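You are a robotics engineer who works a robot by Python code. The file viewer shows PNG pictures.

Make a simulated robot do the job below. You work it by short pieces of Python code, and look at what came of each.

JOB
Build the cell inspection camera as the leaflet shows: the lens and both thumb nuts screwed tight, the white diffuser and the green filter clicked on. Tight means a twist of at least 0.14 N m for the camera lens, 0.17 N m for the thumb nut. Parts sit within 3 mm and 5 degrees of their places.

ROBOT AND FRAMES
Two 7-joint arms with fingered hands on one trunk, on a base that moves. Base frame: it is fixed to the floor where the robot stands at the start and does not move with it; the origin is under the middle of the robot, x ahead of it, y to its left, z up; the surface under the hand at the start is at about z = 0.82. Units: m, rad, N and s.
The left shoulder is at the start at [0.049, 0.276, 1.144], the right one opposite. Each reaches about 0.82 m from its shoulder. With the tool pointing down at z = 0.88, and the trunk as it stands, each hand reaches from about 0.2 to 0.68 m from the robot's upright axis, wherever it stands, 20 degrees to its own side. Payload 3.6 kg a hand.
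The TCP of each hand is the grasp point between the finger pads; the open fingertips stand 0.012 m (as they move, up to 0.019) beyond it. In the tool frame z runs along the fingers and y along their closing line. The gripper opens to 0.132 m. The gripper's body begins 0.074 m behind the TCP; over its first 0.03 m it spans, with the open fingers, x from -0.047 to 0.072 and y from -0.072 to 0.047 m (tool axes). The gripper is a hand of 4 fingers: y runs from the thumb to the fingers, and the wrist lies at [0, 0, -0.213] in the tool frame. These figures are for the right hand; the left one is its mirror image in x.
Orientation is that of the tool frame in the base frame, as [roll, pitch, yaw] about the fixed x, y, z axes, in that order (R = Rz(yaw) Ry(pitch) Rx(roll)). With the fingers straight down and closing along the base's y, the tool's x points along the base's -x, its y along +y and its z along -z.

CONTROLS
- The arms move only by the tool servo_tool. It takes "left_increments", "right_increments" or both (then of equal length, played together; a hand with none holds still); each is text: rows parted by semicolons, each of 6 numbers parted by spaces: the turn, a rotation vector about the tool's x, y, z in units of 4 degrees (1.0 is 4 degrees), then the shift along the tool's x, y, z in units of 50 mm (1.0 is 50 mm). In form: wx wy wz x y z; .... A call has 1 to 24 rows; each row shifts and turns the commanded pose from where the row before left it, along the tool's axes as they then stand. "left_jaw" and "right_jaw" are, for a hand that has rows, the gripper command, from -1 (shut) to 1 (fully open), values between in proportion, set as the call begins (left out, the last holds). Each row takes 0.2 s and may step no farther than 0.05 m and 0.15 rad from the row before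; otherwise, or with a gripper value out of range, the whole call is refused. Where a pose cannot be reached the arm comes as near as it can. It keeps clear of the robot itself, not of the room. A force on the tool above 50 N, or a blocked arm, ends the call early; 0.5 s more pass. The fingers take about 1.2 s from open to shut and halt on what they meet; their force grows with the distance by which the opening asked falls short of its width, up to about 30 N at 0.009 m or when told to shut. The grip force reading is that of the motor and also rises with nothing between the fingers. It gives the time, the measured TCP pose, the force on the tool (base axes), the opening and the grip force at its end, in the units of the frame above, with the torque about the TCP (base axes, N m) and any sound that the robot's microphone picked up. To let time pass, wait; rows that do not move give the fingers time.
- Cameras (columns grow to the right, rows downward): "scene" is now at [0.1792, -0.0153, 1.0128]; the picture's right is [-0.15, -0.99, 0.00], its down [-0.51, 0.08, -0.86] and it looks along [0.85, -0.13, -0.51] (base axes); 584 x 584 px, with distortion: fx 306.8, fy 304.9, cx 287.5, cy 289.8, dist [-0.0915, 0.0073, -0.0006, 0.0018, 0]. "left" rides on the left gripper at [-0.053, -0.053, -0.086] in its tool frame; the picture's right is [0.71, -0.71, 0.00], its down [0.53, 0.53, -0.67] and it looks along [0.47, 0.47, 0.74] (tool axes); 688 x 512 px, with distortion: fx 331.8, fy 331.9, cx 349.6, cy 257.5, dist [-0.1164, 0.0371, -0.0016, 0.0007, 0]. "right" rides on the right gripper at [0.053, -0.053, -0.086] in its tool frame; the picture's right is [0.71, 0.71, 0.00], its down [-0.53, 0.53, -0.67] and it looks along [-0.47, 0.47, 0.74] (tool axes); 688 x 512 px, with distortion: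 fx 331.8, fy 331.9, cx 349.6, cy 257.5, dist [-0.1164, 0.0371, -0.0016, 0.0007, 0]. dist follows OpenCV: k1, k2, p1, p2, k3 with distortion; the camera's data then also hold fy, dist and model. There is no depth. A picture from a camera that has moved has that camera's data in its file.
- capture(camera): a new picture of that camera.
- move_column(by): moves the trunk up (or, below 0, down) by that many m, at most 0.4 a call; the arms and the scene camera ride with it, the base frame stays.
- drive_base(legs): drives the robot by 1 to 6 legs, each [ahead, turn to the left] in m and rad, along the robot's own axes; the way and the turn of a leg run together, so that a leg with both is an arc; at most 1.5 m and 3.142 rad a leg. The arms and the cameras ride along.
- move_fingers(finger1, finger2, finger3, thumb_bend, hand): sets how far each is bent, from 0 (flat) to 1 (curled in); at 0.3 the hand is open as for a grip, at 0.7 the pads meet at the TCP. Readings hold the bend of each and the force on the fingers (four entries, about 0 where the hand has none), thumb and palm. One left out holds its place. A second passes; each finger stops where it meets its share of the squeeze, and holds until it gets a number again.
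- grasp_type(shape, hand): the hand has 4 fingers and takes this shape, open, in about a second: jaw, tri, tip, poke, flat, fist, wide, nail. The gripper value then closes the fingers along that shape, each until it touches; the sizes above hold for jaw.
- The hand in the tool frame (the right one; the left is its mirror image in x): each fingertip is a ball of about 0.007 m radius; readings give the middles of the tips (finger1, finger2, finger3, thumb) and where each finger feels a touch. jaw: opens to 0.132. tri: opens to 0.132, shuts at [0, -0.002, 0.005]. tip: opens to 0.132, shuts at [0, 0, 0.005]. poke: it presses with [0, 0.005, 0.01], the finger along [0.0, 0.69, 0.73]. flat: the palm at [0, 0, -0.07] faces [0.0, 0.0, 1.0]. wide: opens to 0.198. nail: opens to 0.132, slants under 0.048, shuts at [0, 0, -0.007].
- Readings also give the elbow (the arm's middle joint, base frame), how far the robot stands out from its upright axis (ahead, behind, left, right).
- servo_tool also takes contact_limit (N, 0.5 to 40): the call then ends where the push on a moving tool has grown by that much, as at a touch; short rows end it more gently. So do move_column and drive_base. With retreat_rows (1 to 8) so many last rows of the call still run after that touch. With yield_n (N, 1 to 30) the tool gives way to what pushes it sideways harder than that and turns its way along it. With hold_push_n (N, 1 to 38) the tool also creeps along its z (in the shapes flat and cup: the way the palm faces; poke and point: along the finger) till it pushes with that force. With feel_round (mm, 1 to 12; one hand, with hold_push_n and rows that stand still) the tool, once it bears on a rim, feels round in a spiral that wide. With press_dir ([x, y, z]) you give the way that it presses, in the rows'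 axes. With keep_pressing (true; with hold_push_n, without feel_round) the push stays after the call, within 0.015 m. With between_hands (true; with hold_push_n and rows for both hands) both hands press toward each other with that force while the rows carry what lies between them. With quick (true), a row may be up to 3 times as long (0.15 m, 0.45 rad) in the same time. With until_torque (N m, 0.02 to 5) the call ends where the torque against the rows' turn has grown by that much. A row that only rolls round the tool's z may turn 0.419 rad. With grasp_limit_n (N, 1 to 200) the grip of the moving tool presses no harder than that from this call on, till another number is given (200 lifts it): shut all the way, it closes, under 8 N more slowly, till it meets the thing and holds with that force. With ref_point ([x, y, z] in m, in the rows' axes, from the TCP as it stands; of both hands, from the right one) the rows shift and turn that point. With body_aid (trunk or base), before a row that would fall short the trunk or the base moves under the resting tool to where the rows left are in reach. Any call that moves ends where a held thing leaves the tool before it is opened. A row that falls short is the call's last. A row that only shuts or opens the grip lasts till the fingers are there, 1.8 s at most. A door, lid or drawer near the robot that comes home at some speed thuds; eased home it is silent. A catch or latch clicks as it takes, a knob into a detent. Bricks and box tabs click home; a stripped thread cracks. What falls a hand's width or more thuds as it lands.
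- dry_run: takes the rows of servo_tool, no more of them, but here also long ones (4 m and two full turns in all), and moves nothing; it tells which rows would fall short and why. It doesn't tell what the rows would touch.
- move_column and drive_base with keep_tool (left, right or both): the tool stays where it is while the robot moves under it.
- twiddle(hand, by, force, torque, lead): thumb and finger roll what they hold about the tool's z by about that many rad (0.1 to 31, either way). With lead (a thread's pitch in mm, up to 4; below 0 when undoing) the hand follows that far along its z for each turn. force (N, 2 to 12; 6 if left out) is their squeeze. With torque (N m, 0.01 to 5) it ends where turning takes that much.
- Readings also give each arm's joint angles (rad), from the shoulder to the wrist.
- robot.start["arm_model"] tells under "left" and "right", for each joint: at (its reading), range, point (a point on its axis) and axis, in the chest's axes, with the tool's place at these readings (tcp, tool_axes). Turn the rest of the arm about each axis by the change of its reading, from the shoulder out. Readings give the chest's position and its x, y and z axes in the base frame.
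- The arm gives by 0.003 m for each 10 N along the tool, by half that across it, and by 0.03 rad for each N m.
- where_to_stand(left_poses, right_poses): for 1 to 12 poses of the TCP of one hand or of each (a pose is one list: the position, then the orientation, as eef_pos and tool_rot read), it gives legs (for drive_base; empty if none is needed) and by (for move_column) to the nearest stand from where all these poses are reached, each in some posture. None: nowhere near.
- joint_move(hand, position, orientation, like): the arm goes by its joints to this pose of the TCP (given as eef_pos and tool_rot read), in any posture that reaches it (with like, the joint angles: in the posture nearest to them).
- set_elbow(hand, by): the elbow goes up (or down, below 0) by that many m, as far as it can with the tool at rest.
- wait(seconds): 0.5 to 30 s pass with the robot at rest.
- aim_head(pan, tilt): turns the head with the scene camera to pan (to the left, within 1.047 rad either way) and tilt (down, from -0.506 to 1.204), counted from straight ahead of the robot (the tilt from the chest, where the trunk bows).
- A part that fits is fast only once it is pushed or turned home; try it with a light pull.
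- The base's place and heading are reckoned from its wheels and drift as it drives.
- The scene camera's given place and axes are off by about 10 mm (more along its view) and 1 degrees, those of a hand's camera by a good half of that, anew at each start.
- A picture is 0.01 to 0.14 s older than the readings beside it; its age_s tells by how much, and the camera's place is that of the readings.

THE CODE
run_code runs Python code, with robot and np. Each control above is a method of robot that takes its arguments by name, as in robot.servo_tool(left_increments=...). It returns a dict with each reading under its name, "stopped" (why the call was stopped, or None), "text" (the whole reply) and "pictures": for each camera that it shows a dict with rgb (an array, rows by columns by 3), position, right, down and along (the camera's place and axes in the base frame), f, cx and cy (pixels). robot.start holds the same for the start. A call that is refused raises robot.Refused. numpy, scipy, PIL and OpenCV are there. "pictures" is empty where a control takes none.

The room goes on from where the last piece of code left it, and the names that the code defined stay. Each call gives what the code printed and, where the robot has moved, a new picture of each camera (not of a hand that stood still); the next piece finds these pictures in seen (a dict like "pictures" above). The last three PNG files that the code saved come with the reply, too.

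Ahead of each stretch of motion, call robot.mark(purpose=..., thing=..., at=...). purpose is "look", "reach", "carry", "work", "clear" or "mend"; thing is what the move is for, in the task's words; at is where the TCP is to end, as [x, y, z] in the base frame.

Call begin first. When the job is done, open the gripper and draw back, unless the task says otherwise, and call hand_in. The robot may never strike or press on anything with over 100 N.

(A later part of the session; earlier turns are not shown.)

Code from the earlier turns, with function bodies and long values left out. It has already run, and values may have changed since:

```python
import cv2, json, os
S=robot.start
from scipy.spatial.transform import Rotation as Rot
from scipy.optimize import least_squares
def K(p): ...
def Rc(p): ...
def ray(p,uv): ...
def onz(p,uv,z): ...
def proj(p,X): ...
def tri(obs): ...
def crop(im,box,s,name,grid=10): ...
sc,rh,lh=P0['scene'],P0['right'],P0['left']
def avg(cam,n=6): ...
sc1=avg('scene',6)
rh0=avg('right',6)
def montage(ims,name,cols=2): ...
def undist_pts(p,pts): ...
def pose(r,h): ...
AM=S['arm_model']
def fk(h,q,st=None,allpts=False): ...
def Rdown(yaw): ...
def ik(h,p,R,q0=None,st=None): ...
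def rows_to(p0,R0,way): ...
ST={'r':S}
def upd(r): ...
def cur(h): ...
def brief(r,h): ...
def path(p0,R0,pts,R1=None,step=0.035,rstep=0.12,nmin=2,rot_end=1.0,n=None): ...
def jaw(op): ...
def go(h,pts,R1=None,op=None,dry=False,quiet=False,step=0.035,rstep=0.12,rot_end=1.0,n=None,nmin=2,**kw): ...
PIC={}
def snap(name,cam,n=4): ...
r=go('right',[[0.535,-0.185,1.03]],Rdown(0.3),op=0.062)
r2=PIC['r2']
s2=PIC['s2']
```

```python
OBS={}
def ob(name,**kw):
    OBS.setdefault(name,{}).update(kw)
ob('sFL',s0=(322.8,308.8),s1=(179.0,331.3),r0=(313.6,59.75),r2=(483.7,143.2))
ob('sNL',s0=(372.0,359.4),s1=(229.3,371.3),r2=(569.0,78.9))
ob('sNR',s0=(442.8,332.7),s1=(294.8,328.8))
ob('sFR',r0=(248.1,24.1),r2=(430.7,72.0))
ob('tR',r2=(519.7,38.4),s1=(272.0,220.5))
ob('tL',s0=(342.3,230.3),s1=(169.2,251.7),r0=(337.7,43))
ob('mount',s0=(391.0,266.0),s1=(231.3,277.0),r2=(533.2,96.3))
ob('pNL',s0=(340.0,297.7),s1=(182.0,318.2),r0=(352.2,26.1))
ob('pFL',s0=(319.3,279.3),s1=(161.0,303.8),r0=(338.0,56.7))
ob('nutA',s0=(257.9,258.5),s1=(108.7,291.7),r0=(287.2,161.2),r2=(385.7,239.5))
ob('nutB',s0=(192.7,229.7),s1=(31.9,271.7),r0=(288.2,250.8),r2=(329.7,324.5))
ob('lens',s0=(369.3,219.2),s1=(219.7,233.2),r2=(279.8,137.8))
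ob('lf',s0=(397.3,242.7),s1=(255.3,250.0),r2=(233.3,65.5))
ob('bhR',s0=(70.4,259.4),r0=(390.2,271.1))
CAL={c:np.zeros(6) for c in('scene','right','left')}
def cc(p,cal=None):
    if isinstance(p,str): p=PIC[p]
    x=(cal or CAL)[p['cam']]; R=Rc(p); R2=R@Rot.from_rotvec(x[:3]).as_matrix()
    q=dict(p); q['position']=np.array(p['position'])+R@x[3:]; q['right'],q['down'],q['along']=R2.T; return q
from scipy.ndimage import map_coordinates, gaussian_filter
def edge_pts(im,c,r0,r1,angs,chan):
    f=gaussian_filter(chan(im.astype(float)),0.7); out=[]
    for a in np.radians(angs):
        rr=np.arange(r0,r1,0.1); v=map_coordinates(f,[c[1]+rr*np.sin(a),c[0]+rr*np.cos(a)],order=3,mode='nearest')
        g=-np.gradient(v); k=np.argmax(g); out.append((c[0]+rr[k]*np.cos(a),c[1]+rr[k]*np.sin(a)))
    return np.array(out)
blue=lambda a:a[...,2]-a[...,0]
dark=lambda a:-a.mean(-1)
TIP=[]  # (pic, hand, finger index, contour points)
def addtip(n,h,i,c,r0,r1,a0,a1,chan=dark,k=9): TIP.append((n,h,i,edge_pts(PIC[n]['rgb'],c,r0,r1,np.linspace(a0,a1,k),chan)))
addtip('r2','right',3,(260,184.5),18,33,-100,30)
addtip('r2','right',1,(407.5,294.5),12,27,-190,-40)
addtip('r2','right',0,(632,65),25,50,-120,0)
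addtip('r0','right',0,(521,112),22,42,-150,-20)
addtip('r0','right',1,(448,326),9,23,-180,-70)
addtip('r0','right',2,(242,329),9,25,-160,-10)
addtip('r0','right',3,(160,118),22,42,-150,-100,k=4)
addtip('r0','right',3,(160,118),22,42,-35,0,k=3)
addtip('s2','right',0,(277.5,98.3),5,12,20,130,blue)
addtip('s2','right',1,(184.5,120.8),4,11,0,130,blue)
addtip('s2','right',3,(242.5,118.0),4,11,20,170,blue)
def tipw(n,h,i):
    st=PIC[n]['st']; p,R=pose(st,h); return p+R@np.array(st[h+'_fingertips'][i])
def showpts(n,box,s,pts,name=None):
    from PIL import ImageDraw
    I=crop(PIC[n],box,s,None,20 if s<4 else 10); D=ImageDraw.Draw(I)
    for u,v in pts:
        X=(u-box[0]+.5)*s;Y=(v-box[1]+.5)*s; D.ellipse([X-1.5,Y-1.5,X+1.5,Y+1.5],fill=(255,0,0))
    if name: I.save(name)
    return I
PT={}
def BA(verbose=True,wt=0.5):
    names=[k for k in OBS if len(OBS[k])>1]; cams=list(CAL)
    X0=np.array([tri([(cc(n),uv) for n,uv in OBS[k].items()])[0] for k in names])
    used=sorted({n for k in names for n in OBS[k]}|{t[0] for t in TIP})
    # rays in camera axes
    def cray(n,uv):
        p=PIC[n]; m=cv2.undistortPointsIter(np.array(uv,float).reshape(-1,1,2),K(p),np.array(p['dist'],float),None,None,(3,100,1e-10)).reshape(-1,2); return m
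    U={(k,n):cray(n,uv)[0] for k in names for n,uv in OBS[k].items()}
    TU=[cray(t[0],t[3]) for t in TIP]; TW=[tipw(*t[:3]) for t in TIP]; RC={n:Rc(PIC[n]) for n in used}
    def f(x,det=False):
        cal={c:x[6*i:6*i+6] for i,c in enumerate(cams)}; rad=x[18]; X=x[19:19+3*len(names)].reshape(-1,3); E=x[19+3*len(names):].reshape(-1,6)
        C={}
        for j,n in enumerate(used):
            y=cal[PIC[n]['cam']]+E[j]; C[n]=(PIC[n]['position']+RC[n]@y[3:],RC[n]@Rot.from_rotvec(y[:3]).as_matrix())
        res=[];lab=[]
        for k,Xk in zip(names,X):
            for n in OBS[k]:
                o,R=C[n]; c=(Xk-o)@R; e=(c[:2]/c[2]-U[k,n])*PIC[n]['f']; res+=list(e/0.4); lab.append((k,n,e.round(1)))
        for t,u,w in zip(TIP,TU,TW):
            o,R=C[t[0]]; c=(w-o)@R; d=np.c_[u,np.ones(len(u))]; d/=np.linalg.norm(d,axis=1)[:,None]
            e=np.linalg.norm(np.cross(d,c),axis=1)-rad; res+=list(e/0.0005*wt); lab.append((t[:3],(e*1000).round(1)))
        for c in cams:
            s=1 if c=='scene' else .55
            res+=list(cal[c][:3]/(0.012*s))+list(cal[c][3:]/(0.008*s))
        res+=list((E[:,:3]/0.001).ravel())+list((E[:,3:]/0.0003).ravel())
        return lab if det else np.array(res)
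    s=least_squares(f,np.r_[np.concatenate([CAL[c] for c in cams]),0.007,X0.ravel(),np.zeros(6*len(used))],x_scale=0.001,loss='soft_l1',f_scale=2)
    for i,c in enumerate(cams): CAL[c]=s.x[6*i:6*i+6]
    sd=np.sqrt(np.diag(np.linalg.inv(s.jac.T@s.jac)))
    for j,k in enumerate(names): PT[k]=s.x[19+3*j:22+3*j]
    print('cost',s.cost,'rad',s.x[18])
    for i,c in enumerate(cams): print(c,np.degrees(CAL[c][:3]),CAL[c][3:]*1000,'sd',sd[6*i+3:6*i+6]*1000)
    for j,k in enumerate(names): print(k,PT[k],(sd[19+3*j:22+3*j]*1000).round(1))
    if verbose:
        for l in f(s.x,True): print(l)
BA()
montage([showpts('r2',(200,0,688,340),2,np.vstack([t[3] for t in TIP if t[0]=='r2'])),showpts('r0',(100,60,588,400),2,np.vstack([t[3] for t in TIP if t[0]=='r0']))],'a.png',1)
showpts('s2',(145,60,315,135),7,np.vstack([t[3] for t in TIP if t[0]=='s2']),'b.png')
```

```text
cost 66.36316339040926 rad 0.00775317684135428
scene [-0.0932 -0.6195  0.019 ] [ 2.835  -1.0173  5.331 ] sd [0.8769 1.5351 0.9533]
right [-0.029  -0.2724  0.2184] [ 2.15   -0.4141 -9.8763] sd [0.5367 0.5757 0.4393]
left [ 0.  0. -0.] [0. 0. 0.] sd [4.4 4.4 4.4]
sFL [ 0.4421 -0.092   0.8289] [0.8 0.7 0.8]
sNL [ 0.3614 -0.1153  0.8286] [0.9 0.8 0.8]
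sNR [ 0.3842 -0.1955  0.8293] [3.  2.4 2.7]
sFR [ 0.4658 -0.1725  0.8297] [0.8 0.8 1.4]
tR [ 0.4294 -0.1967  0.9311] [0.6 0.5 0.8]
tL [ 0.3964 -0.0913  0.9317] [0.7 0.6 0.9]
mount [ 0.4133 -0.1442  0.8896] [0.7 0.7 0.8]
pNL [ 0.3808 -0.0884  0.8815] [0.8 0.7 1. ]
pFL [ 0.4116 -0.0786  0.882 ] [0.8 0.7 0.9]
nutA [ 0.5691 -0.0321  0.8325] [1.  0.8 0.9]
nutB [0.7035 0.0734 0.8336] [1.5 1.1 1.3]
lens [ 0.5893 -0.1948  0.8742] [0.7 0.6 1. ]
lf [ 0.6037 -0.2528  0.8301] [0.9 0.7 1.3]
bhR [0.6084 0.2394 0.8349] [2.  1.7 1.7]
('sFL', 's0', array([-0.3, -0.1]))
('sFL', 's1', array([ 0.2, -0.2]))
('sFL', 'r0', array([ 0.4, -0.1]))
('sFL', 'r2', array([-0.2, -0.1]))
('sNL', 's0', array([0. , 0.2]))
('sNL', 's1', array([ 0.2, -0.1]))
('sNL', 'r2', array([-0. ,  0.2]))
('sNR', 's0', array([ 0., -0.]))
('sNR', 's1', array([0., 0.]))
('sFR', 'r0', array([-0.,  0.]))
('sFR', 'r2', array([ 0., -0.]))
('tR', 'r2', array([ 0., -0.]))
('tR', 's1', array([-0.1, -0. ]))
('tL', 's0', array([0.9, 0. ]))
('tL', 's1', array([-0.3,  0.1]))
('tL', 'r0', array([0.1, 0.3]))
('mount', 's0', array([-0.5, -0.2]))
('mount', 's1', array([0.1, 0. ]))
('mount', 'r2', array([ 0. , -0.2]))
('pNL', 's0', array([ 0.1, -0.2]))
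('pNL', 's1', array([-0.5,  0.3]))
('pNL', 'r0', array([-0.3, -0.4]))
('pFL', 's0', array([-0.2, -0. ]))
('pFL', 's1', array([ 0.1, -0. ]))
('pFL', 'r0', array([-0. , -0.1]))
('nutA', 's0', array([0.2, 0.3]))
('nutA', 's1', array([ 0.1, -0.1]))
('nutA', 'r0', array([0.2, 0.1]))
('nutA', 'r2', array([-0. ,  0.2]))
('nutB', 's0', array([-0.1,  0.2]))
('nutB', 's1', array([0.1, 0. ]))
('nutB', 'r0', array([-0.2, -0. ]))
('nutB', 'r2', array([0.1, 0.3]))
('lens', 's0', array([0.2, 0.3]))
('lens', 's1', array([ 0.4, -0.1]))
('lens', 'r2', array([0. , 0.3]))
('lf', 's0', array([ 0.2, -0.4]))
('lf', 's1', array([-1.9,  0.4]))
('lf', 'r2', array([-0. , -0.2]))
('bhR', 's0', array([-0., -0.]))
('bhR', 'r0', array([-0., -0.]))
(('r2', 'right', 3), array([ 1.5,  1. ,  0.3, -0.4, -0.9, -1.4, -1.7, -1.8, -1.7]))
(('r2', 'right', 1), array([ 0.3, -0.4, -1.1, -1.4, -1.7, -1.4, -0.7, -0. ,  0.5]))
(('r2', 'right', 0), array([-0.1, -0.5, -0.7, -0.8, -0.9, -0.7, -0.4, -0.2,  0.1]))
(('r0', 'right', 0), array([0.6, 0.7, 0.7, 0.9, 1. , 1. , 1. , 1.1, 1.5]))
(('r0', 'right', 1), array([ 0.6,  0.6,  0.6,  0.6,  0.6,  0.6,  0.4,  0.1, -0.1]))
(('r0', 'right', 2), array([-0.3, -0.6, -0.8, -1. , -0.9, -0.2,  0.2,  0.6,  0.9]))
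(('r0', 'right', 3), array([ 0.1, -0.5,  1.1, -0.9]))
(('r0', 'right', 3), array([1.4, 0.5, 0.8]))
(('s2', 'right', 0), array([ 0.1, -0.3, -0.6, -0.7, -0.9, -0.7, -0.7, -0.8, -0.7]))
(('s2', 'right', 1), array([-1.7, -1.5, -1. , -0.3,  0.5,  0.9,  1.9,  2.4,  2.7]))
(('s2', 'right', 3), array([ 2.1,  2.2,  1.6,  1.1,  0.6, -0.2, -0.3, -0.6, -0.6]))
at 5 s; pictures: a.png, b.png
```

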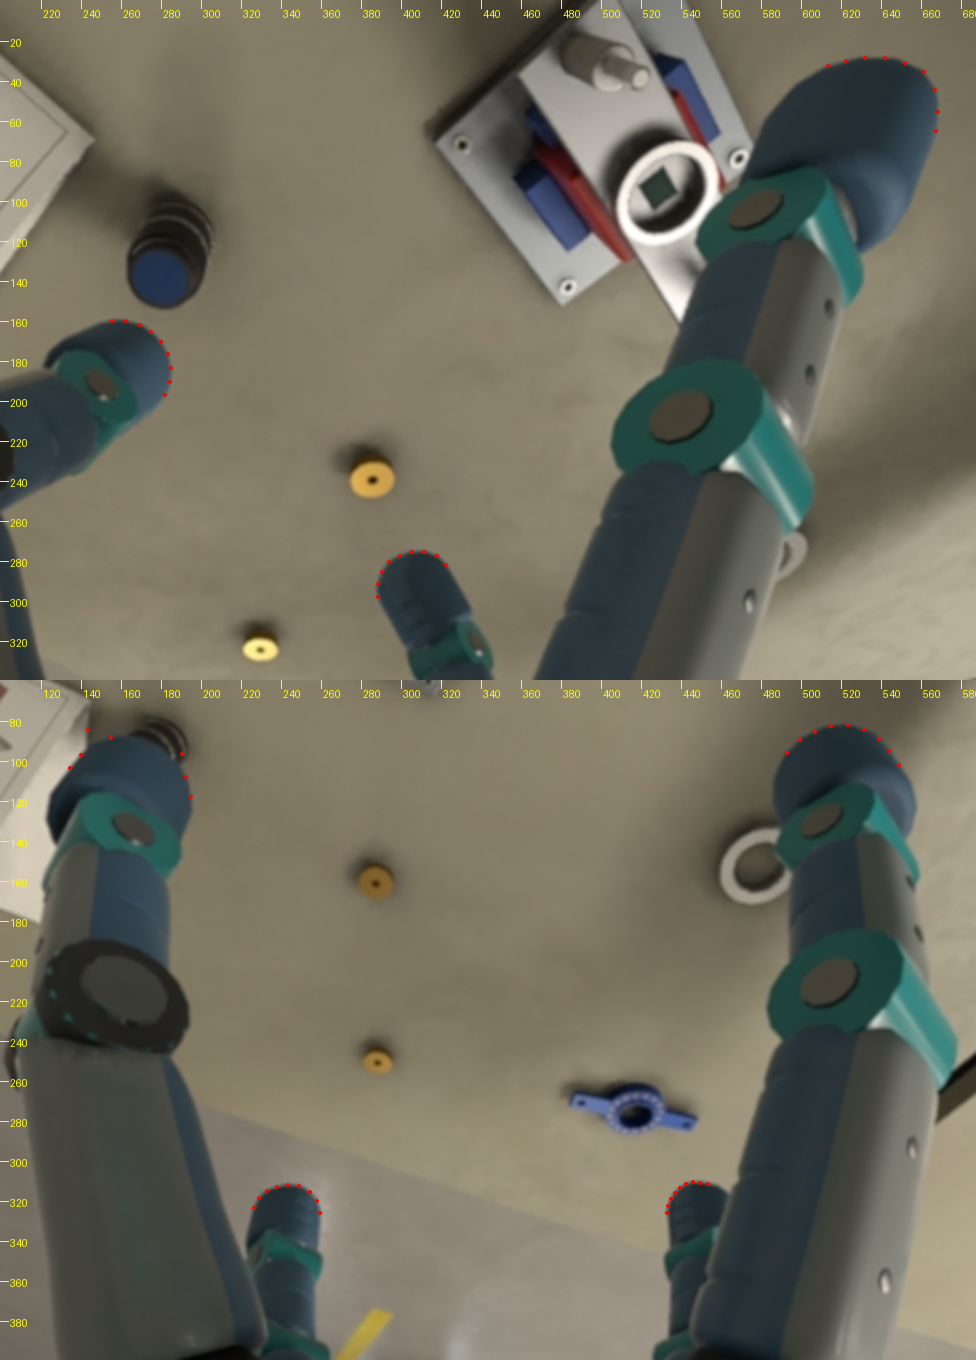

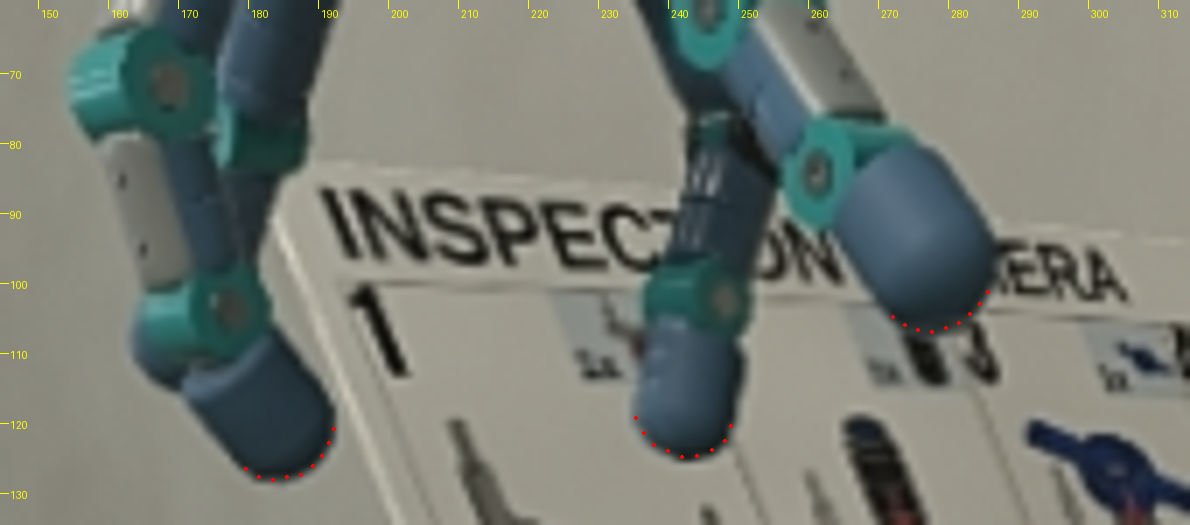

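```python
def tipcls(n,h,i):
    t=np.array(PIC[n]['st'][h+'_fingertips'][i]); rr=np.hypot(t[0],t[1])
    return 0 if rr>0.085 else 1 if rr>0.06 else 2 if rr>0.028 else 3
def BA(verbose=True,wt=0.5,show=None):
    names=[k for k in OBS if len(OBS[k])>1]; cams=list(CAL)
    X0=np.array([tri([(cc(n),uv) for n,uv in OBS[k].items()])[0] for k in names])
    used=sorted({n for k in names for n in OBS[k]}|{t[0] for t in TIP})
    def cray(n,uv):
        p=PIC[n]; return cv2.undistortPointsIter(np.array(uv,float).reshape(-1,1,2),K(p),np.array(p['dist'],float),None,None,(3,100,1e-10)).reshape(-1,2)
    U={(k,n):cray(n,uv)[0] for k in names for n,uv in OBS[k].items()}
    TU=[cray(t[0],t[3]) for t in TIP]; RC={n:Rc(PIC[n]) for n in used}
    TW=[]
    for t in TIP:
        st=PIC[t[0]]['st']; p,R=pose(st,t[1]); q=np.array(st[t[1]+'_fingertips'][t[2]]); 
        e=np.zeros(3); k=np.argmax(abs(q[:2])); e[k]=np.sign(q[k]); q[1-k]*=0.3
        TW.append((p+R@q,R@e,R[:,2],tipcls(*t[:3])))
    NP=27
    def f(x,det=False):
        cal={c:x[6*i:6*i+6] for i,c in enumerate(cams)}; rad=x[18]; off=x[19:27].reshape(4,2); X=x[NP:NP+3*len(names)].reshape(-1,3); E=x[NP+3*len(names):].reshape(-1,6)
        Y=np.array([cal[PIC[n]['cam']] for n in used])+E; RR=Rot.from_rotvec(Y[:,:3]).as_matrix()
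        C={n:(PIC[n]['position']+RC[n]@Y[j,3:],RC[n]@RR[j]) for j,n in enumerate(used)}
        res=[];lab=[]
        for k,Xk in zip(names,X):
            for n in OBS[k]:
                o,R=C[n]; c=(Xk-o)@R; e=(c[:2]/c[2]-U[k,n])*PIC[n]['f']; res+=list(e/0.4); lab.append((k,n,e.round(1)))
        for t,u,(w,er,ez,cl) in zip(TIP,TU,TW):
            o,R=C[t[0]]; c=(w+er*off[cl,0]+ez*off[cl,1]-o)@R; d=np.c_[u,np.ones(len(u))]; d/=np.linalg.norm(d,axis=1)[:,None]
            e=np.sqrt(np.maximum(c@c-(d@c)**2,1e-12))-rad; res+=list(e/0.0005*wt); lab.append((t[:3],t[0],(e*1000).round(1)))
        for c in cams:
            s=1 if c=='scene' else .55
            res+=list(cal[c][:3]/(0.012*s))+list(cal[c][3:]/(0.008*s))
        res+=list((E[:,:3]/0.001).ravel())+list((E[:,3:]/0.0003).ravel())+list(off.ravel()/0.0015)
        return lab if det else np.array(res)
    s=least_squares(f,np.r_[np.concatenate([CAL[c] for c in cams]),0.007,np.zeros(8),X0.ravel(),np.zeros(6*len(used))],x_scale=0.001,loss='soft_l1',f_scale=2)
    for i,c in enumerate(cams): CAL[c]=s.x[6*i:6*i+6]
    sd=np.sqrt(np.diag(np.linalg.inv(s.jac.T@s.jac)))
    for j,k in enumerate(names): PT[k]=s.x[NP+3*j:NP+3+3*j]
    print('cost',s.cost,'rad',s.x[18],'off',s.x[19:27]*1000)
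    for i,c in enumerate(cams): print(c,np.degrees(CAL[c][:3]),CAL[c][3:]*1000,'sd',sd[6*i+3:6*i+6]*1000)
    for j,k in enumerate(names): print(k,PT[k],(sd[NP+3*j:NP+3+3*j]*1000).round(1))
    for l in f(s.x,True):
        if verbose or abs(l[2]).max()>0.8 or (show and l[1] in show): print(l)
del OBS['lf']['s1']
TIP[:]=[t for t in TIP if not(t[0]=='r0' and t[2]==3)]
BA(False,show=['s2'])
p,R=pose(PIC['s2']['st'],'right')
def onplane(pc,uv,p0,n):
    o,d=ray(pc,uv); return o+d*((p0-o)@n)/(d@n)
for n,uv in [('f2mid',(168.5,72)),('f2dist',(177.5,103.5)),('thdist',(248,102.3))]:
    print(n,R.T@(onplane(cc('s2'),uv,p+R[:,0]*0.008,R[:,0])-p))
print('thdist tri',R.T@(tri([(cc('s2'),(248,102.3)),(cc('r2'),(250,191.5))])[0]-p))
print('f1mid tri',R.T@(tri([(cc('s2'),(245.7,60.5)),(cc('r2'),(540,207))])[0]-p))
def circ(c,r,n=48,R=np.eye(3)):
    a=np.linspace(0,2*np.pi,n,endpoint=False); return np.array(c)+np.c_[r*np.cos(a),r*np.sin(a),0*a]@R.T
def overlay(n,box,s,circles,name=None,pts=None):
    from PIL import ImageDraw
    I=crop(PIC[n],box,s,None,20 if s<4 else 10); D=ImageDraw.Draw(I); pc=cc(n)
    for k,c in enumerate(circles):
        for u,v in proj(pc,circ(*c)):
            X=(u-box[0]+.5)*s;Y=(v-box[1]+.5)*s; D.ellipse([X-1,Y-1,X+1,Y+1],fill=[(255,0,0),(0,255,0),(0,255,255),(255,255,0),(255,0,255)][k%5])
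    if pts is not None:
        for u,v in proj(pc,pts):
            X=(u-box[0]+.5)*s;Y=(v-box[1]+.5)*s; D.line([X-5,Y,X+5,Y],fill=(255,0,0));D.line([X,Y-5,X,Y+5],fill=(255,0,0))
    if name: I.save(name)
    return I
L=PT['lens']; zc=lambda c,z:np.array([c[0],c[1],z])
cs=[(L,0.013),(zc(L,L[2]-0.008),0.015),(zc(L,0.826),0.015),(zc(L,0.821),0.0125)]
M=PT['mount']; ms=[(M,0.017),(M,0.013)]
montage([overlay('s0',(345,205,395,265),10,cs),overlay('r2',(255,90,315,160),9,cs),overlay('s1',(205,255,260,300),10,ms),overlay('r2',(495,60,565,130),9,ms)],'a.png')
```

```text
cost 23.562174267171 rad 0.00851944789420086 off [-0.0229 -1.1228  1.7258  1.1373  2.8393  0.3435 -0.      0.    ]
scene [-0.2158 -0.5458  0.0933] [ 3.1061 -0.6863  3.3883] sd [1.0317 1.7938 1.0852]
right [-0.143  -0.2202  0.3795] [  2.3429  -1.7673 -11.2222] sd [0.5726 0.8617 1.1192]
left [-0. -0. -0.] [ 0.  0. -0.] sd [4.4 4.4 4.4]
sFL [ 0.4406 -0.092   0.8286] [1.  0.7 1.3]
sNL [ 0.3597 -0.1153  0.8285] [1.1 0.8 1.3]
sNR [ 0.3825 -0.1959  0.8289] [3.1 2.5 2.9]
sFR [ 0.4643 -0.1726  0.8287] [0.9 0.8 1.7]
tR [ 0.4279 -0.1973  0.931 ] [0.8 0.6 1.2]
tL [ 0.3949 -0.0915  0.9318] [0.8 0.6 1.3]
mount [ 0.4117 -0.1445  0.8895] [0.9 0.7 1.2]
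pNL [ 0.3792 -0.0885  0.8815] [0.9 0.7 1.4]
pFL [ 0.4101 -0.0787  0.882 ] [0.9 0.7 1.3]
nutA [ 0.5681 -0.0322  0.8322] [1.  0.8 1.4]
nutB [0.703  0.0732 0.8333] [1.6 1.  1.7]
lens [ 0.5883 -0.1955  0.8737] [0.8 0.7 1.4]
lf [ 0.6029 -0.2534  0.8285] [1.  0.8 1.7]
bhR [0.6082 0.2402 0.8346] [2.1 1.6 2. ]
('tL', 's0', array([ 1., -0.]))
(('s2', 'right', 0), 's2', array([ 0.4,  0.2,  0. ,  0. , -0.2, -0.1, -0.3, -0.5, -0.8]))
(('s2', 'right', 1), 's2', array([-0.1, -0.2, -0.2, -0. ,  0.2, -0. ,  0.4,  0.5,  0.4]))
(('s2', 'right', 3), 's2', array([ 0. ,  0.4,  0.2,  0.1,  0.1, -0.3,  0. , -0. ,  0.2]))
f2mid [ 0.008   0.0548 -0.0352]
f2dist [ 0.008   0.0493 -0.0079]
thdist [ 0.008  -0.0433 -0.0107]
thdist tri [ 0.0062 -0.0442 -0.0111]
f1mid tri [ 0.0597 -0.0012 -0.0398]
at 5 s; pictures: a.png
```

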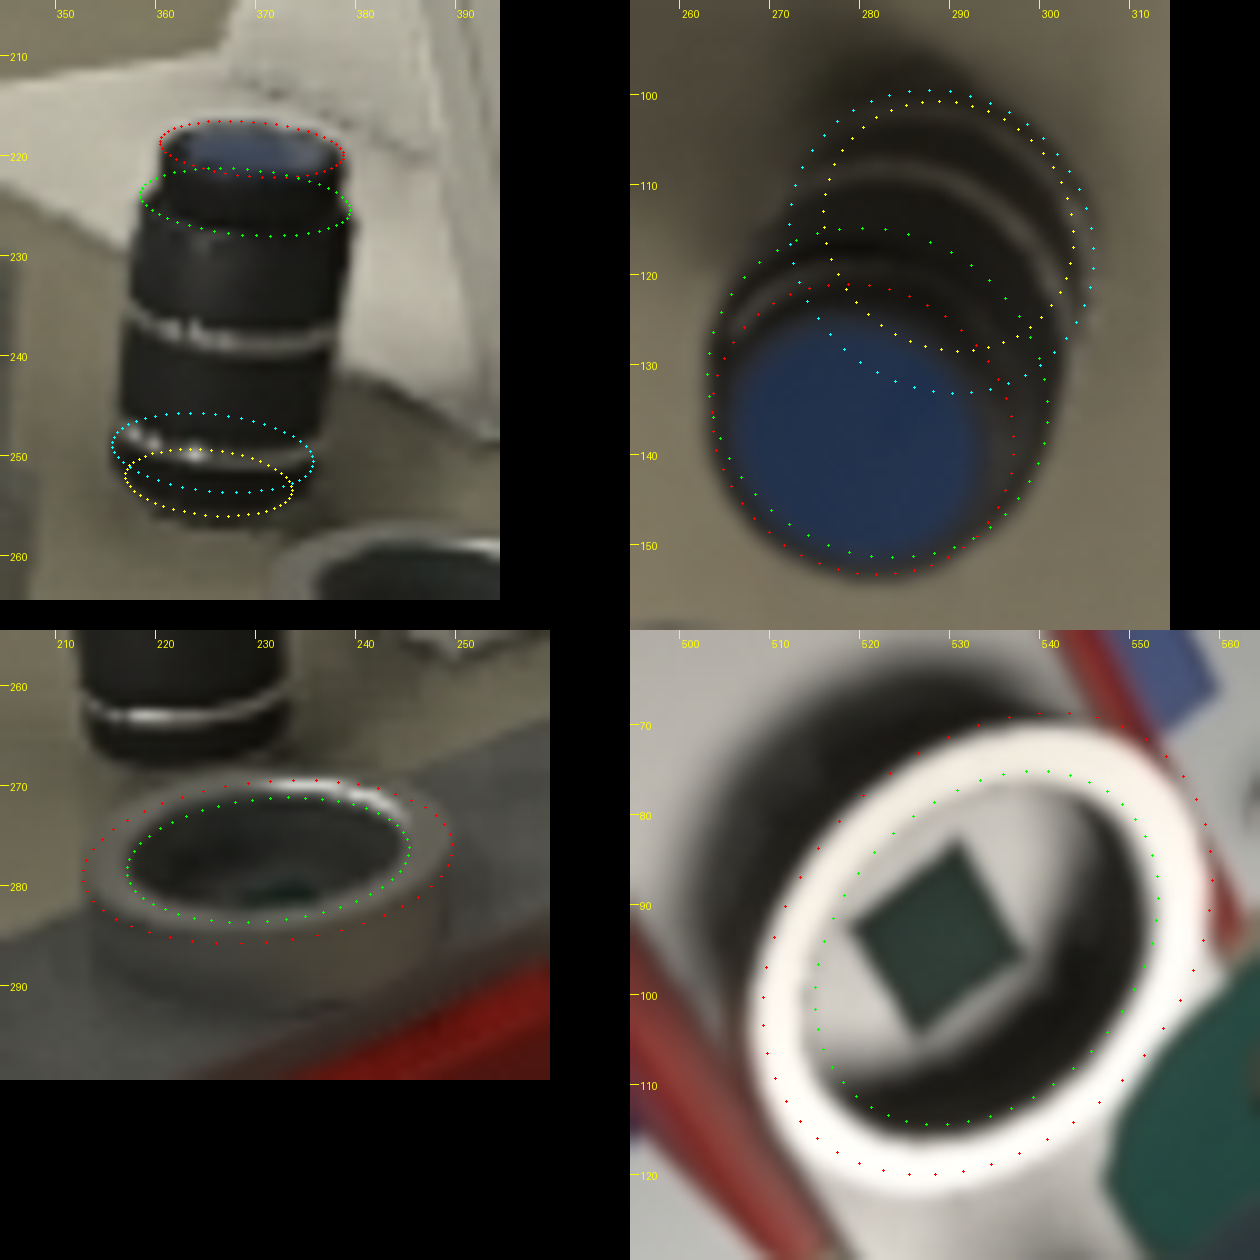

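```python
robot.mark(purpose='reach',thing='camera lens',at=[0.5883,-0.1955,0.863])
r=go('right',[[0.585,-0.195,0.97],[0.5883,-0.1955,0.897]],Rdown(0.3),op=0.052)
snap('r3','right');snap('s3','scene')
montage([overlay('s3',(170,150,290,280),5,cs),overlay('r3',(230,110,470,350),2.7,cs)],'a.png')
```

```text
t 6.8 stopped: None
   eef_pos [0.5878, -0.1934, 0.8992]
   tool_rot [3.135, 0.002, -2.841]
   force [0.4, 0.9, -0.6]
   ft_torque [-0.01, -0.01, -0.02]
   opening 0.0509
   grip_force 0.1
   finger forces [0.0, 0.0, 0.0, 0.1, 0.0, 0.1]
   fingertips [[0.0901, -0.0003, -0.0036], [-0.0004, 0.0322, 0.0047], [-0.0902, -0.0005, -0.0039], [0.0002, -0.0317, 0.0046]]
   joint angles [1.513, 0.663, -1.377, 1.077, 1.648, -1.468, -1.161]
  >> right joints allow a turn about the tool's z of: [4.189, -1.745]
   base [-0.0007, -0.0034, 0.001] chest [0.0101, -0.0005, 1.1197]
   err mm [-0.5  2.1  2.2] deg [0.3947 0.0023 0.0343]
at 7 s; pictures: scene, right, a.png
```

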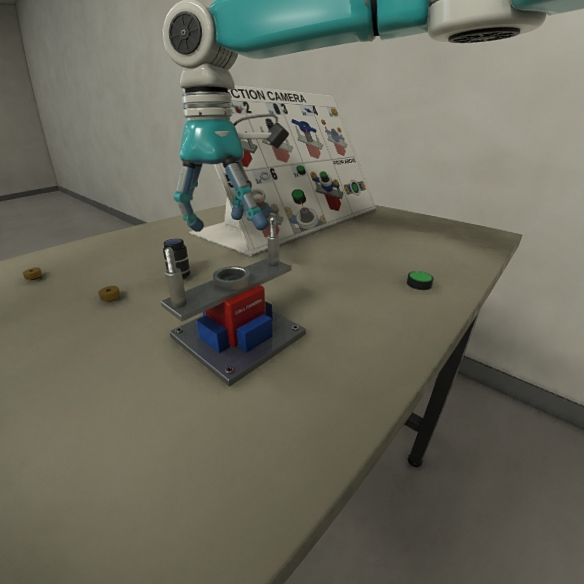

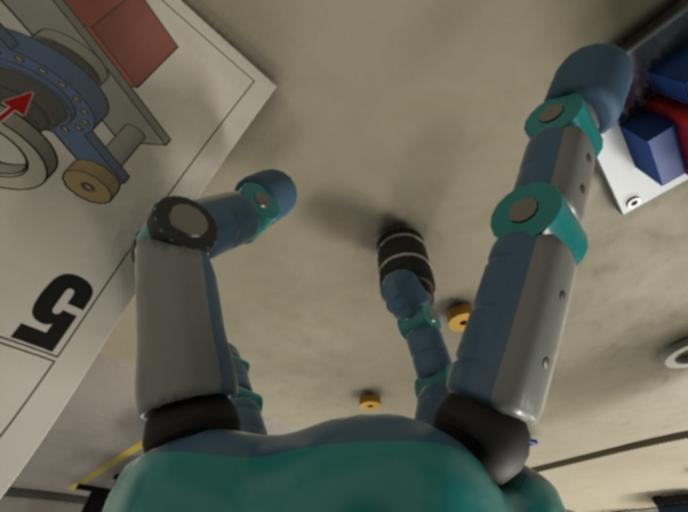

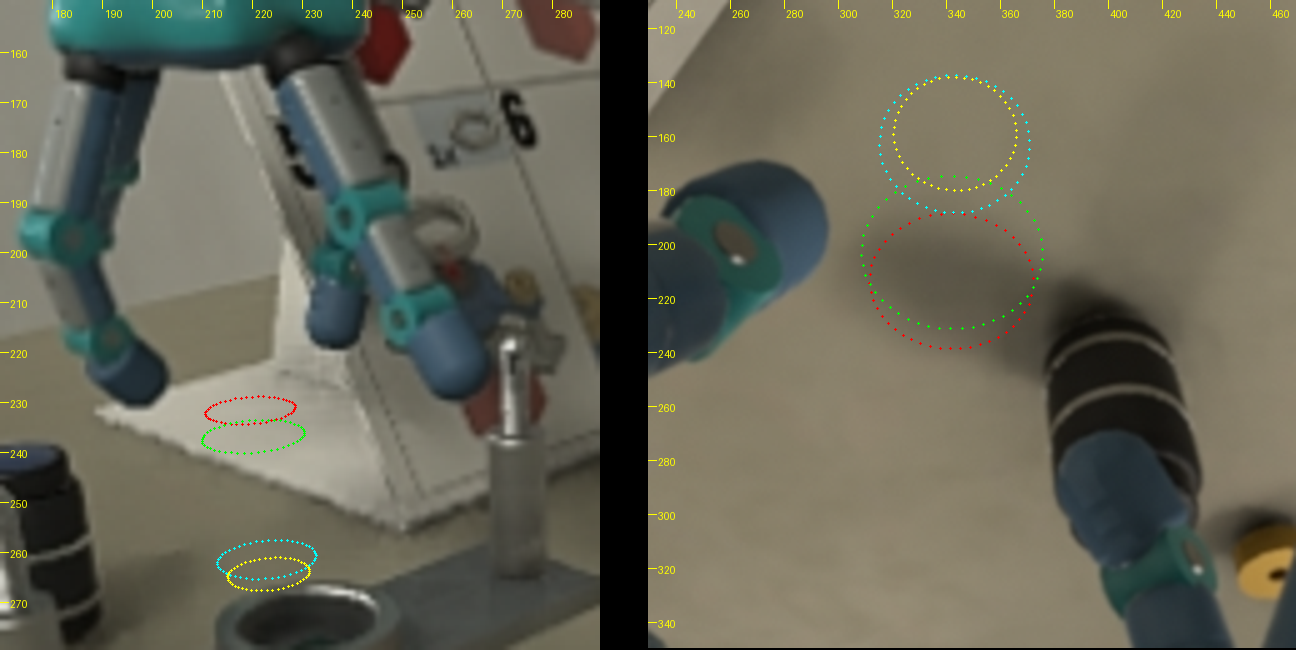

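```python
print(r['text'])
snap('r3b','right');snap('s3b','scene')
print('change',np.abs(PIC['s3b']['rgb'].astype(int)-PIC['s3']['rgb']).max(),np.abs(PIC['r3b']['rgb'].astype(int)-PIC['r3']['rgb']).max())
L2=onz(cc('s3b'),(174.3,241),0.8737); print(L2)
cs2=[(L2,0.013),(zc(L2,L2[2]-0.008),0.015),(zc(L2,0.825),0.015),(zc(L2,0.820),0.0125)]
allp=np.array(list(PT.values()))
montage([overlay('s3b',(150,225,210,295),9,cs2),overlay('r3b',(360,210,450,330),6,cs2)],'a.png')
overlay('s3b',(0,190,450,400),3,[],'b.png',allp)
overlay('r3b',(0,0,688,512),2,[],'c.png',allp)
```

```text
t: 6.8
left_eef_pos: [0.44, 0.337, 1.163]
left_tool_rot: [3.142, -0.001, -3.14]
left_force: [0.7, 0.5, 0.1]
left_ft_torque: [0.04, 0.0, 0.01]
left_opening: 0.132
left_grip_force: 0.1
left_shape: jaw
left_bend: [0.3, 0.3, 0.3, 0.3]
left_finger forces: [0.0, 0.0, 0.0, 0.0, 0.0, 0.0]
left_fingertips: [[-0.0727, -0.0002, 0.0049], [-0.0007, 0.0728, 0.0049], [0.0729, 0.0008, 0.0055], [0.0, -0.0733, 0.0054]]
left_joint angles: [1.691, 1.286, -0.99, 1.597, -1.23, 2.018, -0.771]
left_elbow: [0.2406, 0.5, 1.2449]
right_eef_pos: [0.5878, -0.1934, 0.8992]
right_tool_rot: [3.135, 0.002, -2.841]
right_force: [0.4, 0.9, -0.6]
right_ft_torque: [-0.01, -0.01, -0.02]
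right_opening: 0.0509
right_grip_force: 0.1
right_shape: tip
right_bend: [0.11, 0.54, 0.11, 0.55]
right_finger forces: [0.0, 0.0, 0.0, 0.1, 0.0, 0.1]
right_fingertips: [[0.0901, -0.0003, -0.0036], [-0.0004, 0.0322, 0.0047], [-0.0902, -0.0005, -0.0039], [0.0002, -0.0317, 0.0046]]
right_joint angles: [1.513, 0.663, -1.377, 1.077, 1.648, -1.468, -1.161]
right_elbow: [0.3499, -0.362, 1.1421]
right joints allow a turn about the tool's z of: [4.189, -1.745]
trunk travel left (down, up): [-0.4, 0.276]
robot x, y, heading: [-0.0007, -0.0034, 0.001]
stands out: [0.686, 0.259, 0.569, 0.431]
chest position: [0.0101, -0.0005, 1.1197]
chest axes: [[0.9992, 0.0, -0.0402], [0.0, 1.0, 0.0], [0.0402, 0.0, 0.9992]]
head pan, tilt: [-0.55, 0.499]
change 3 15
[ 0.5838 -0.1285  0.8737]
at 7 s; pictures: a.png, b.png, c.png
```

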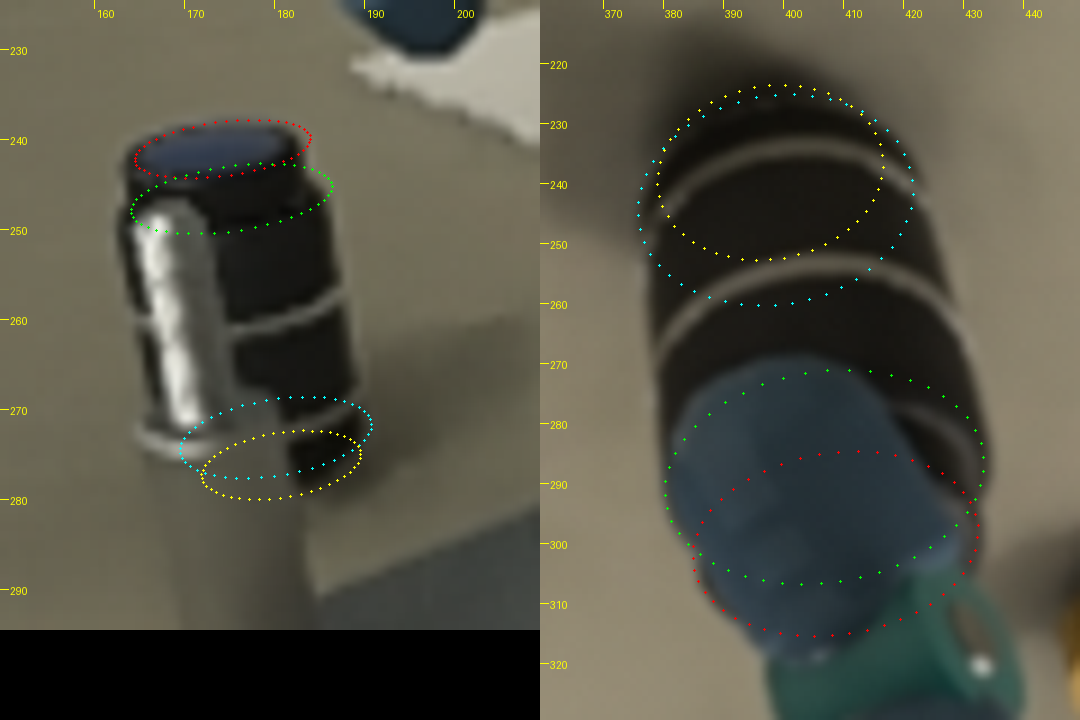

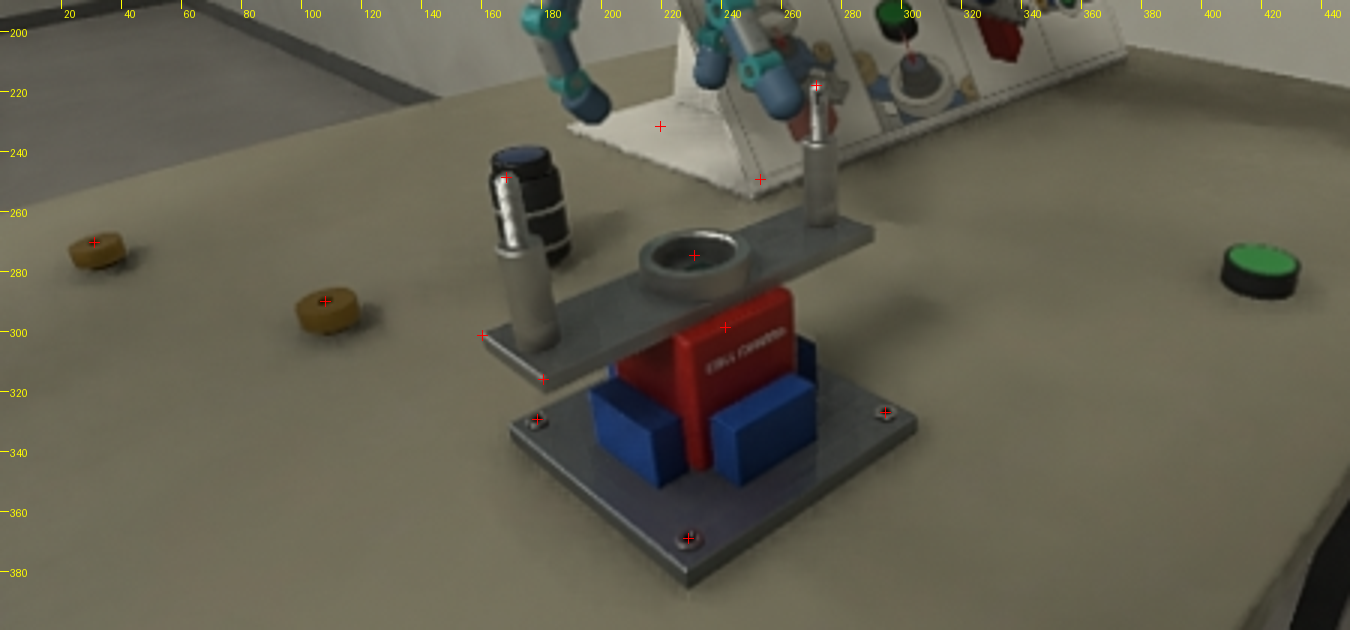

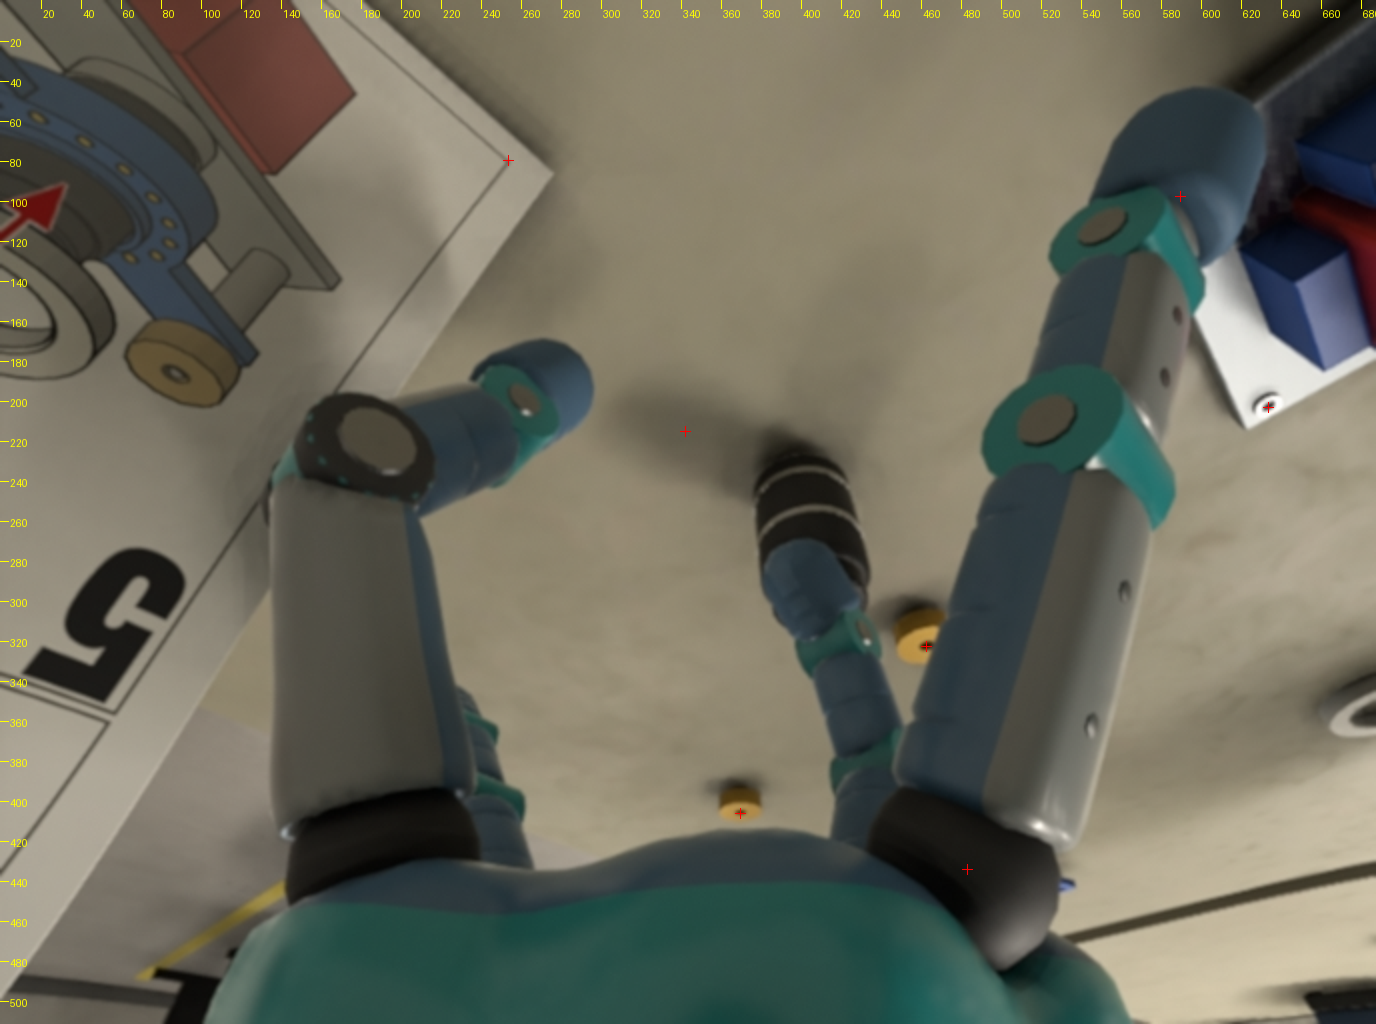

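```python
robot.mark(purpose='reach',thing='camera lens',at=[0.5835,-0.1275,0.863])
r=go('right',[[0.5845,-0.14,0.905],[0.5835,-0.1275,0.894]],Rdown(0.3),step=0.025)
snap('r4','right');snap('s4','scene')
L2=np.array([0.5835,-0.1275,0.8737])
def lensc(L2,R=np.eye(3)): 
    z=R[:,2]
    return [(L2,0.013,48,R),(L2-0.008*z,0.0152,48,R),(L2-0.049*z,0.0152,48,R),(L2-0.054*z,0.0125,48,R)]
montage([overlay('s4',(130,195,230,295),6,lensc(L2)),overlay('r4',(280,120,410,270),4.5,lensc(L2))],'a.png')
```

```text
t 8.0 stopped: None
   eef_pos [0.5842, -0.1278, 0.8945]
   tool_rot [3.142, -0.006, -2.843]
   force [-0.4, -0.1, -0.2]
   ft_torque [0.01, -0.01, -0.02]
   opening 0.0509
   grip_force 0.2
   finger forces [0.1, 0.0, 0.0, 0.0, 0.0, 0.0]
   fingertips [[0.0901, -0.0003, -0.0036], [-0.0004, 0.0322, 0.0047], [-0.0902, -0.0005, -0.0039], [0.0002, -0.0317, 0.0046]]
   joint angles [1.543, 0.499, -1.368, 0.984, 1.625, -1.485, -1.086]
  >> right joints allow a turn about the tool's z of: [4.014, -1.92]
   base [-0.0007, -0.0034, 0.001] chest [0.0102, -0.0004, 1.1197]
   err mm [ 0.7 -0.3  0.5] deg [-0.1237  0.3216 -0.0806]
at 8 s; pictures: scene, right, a.png
```

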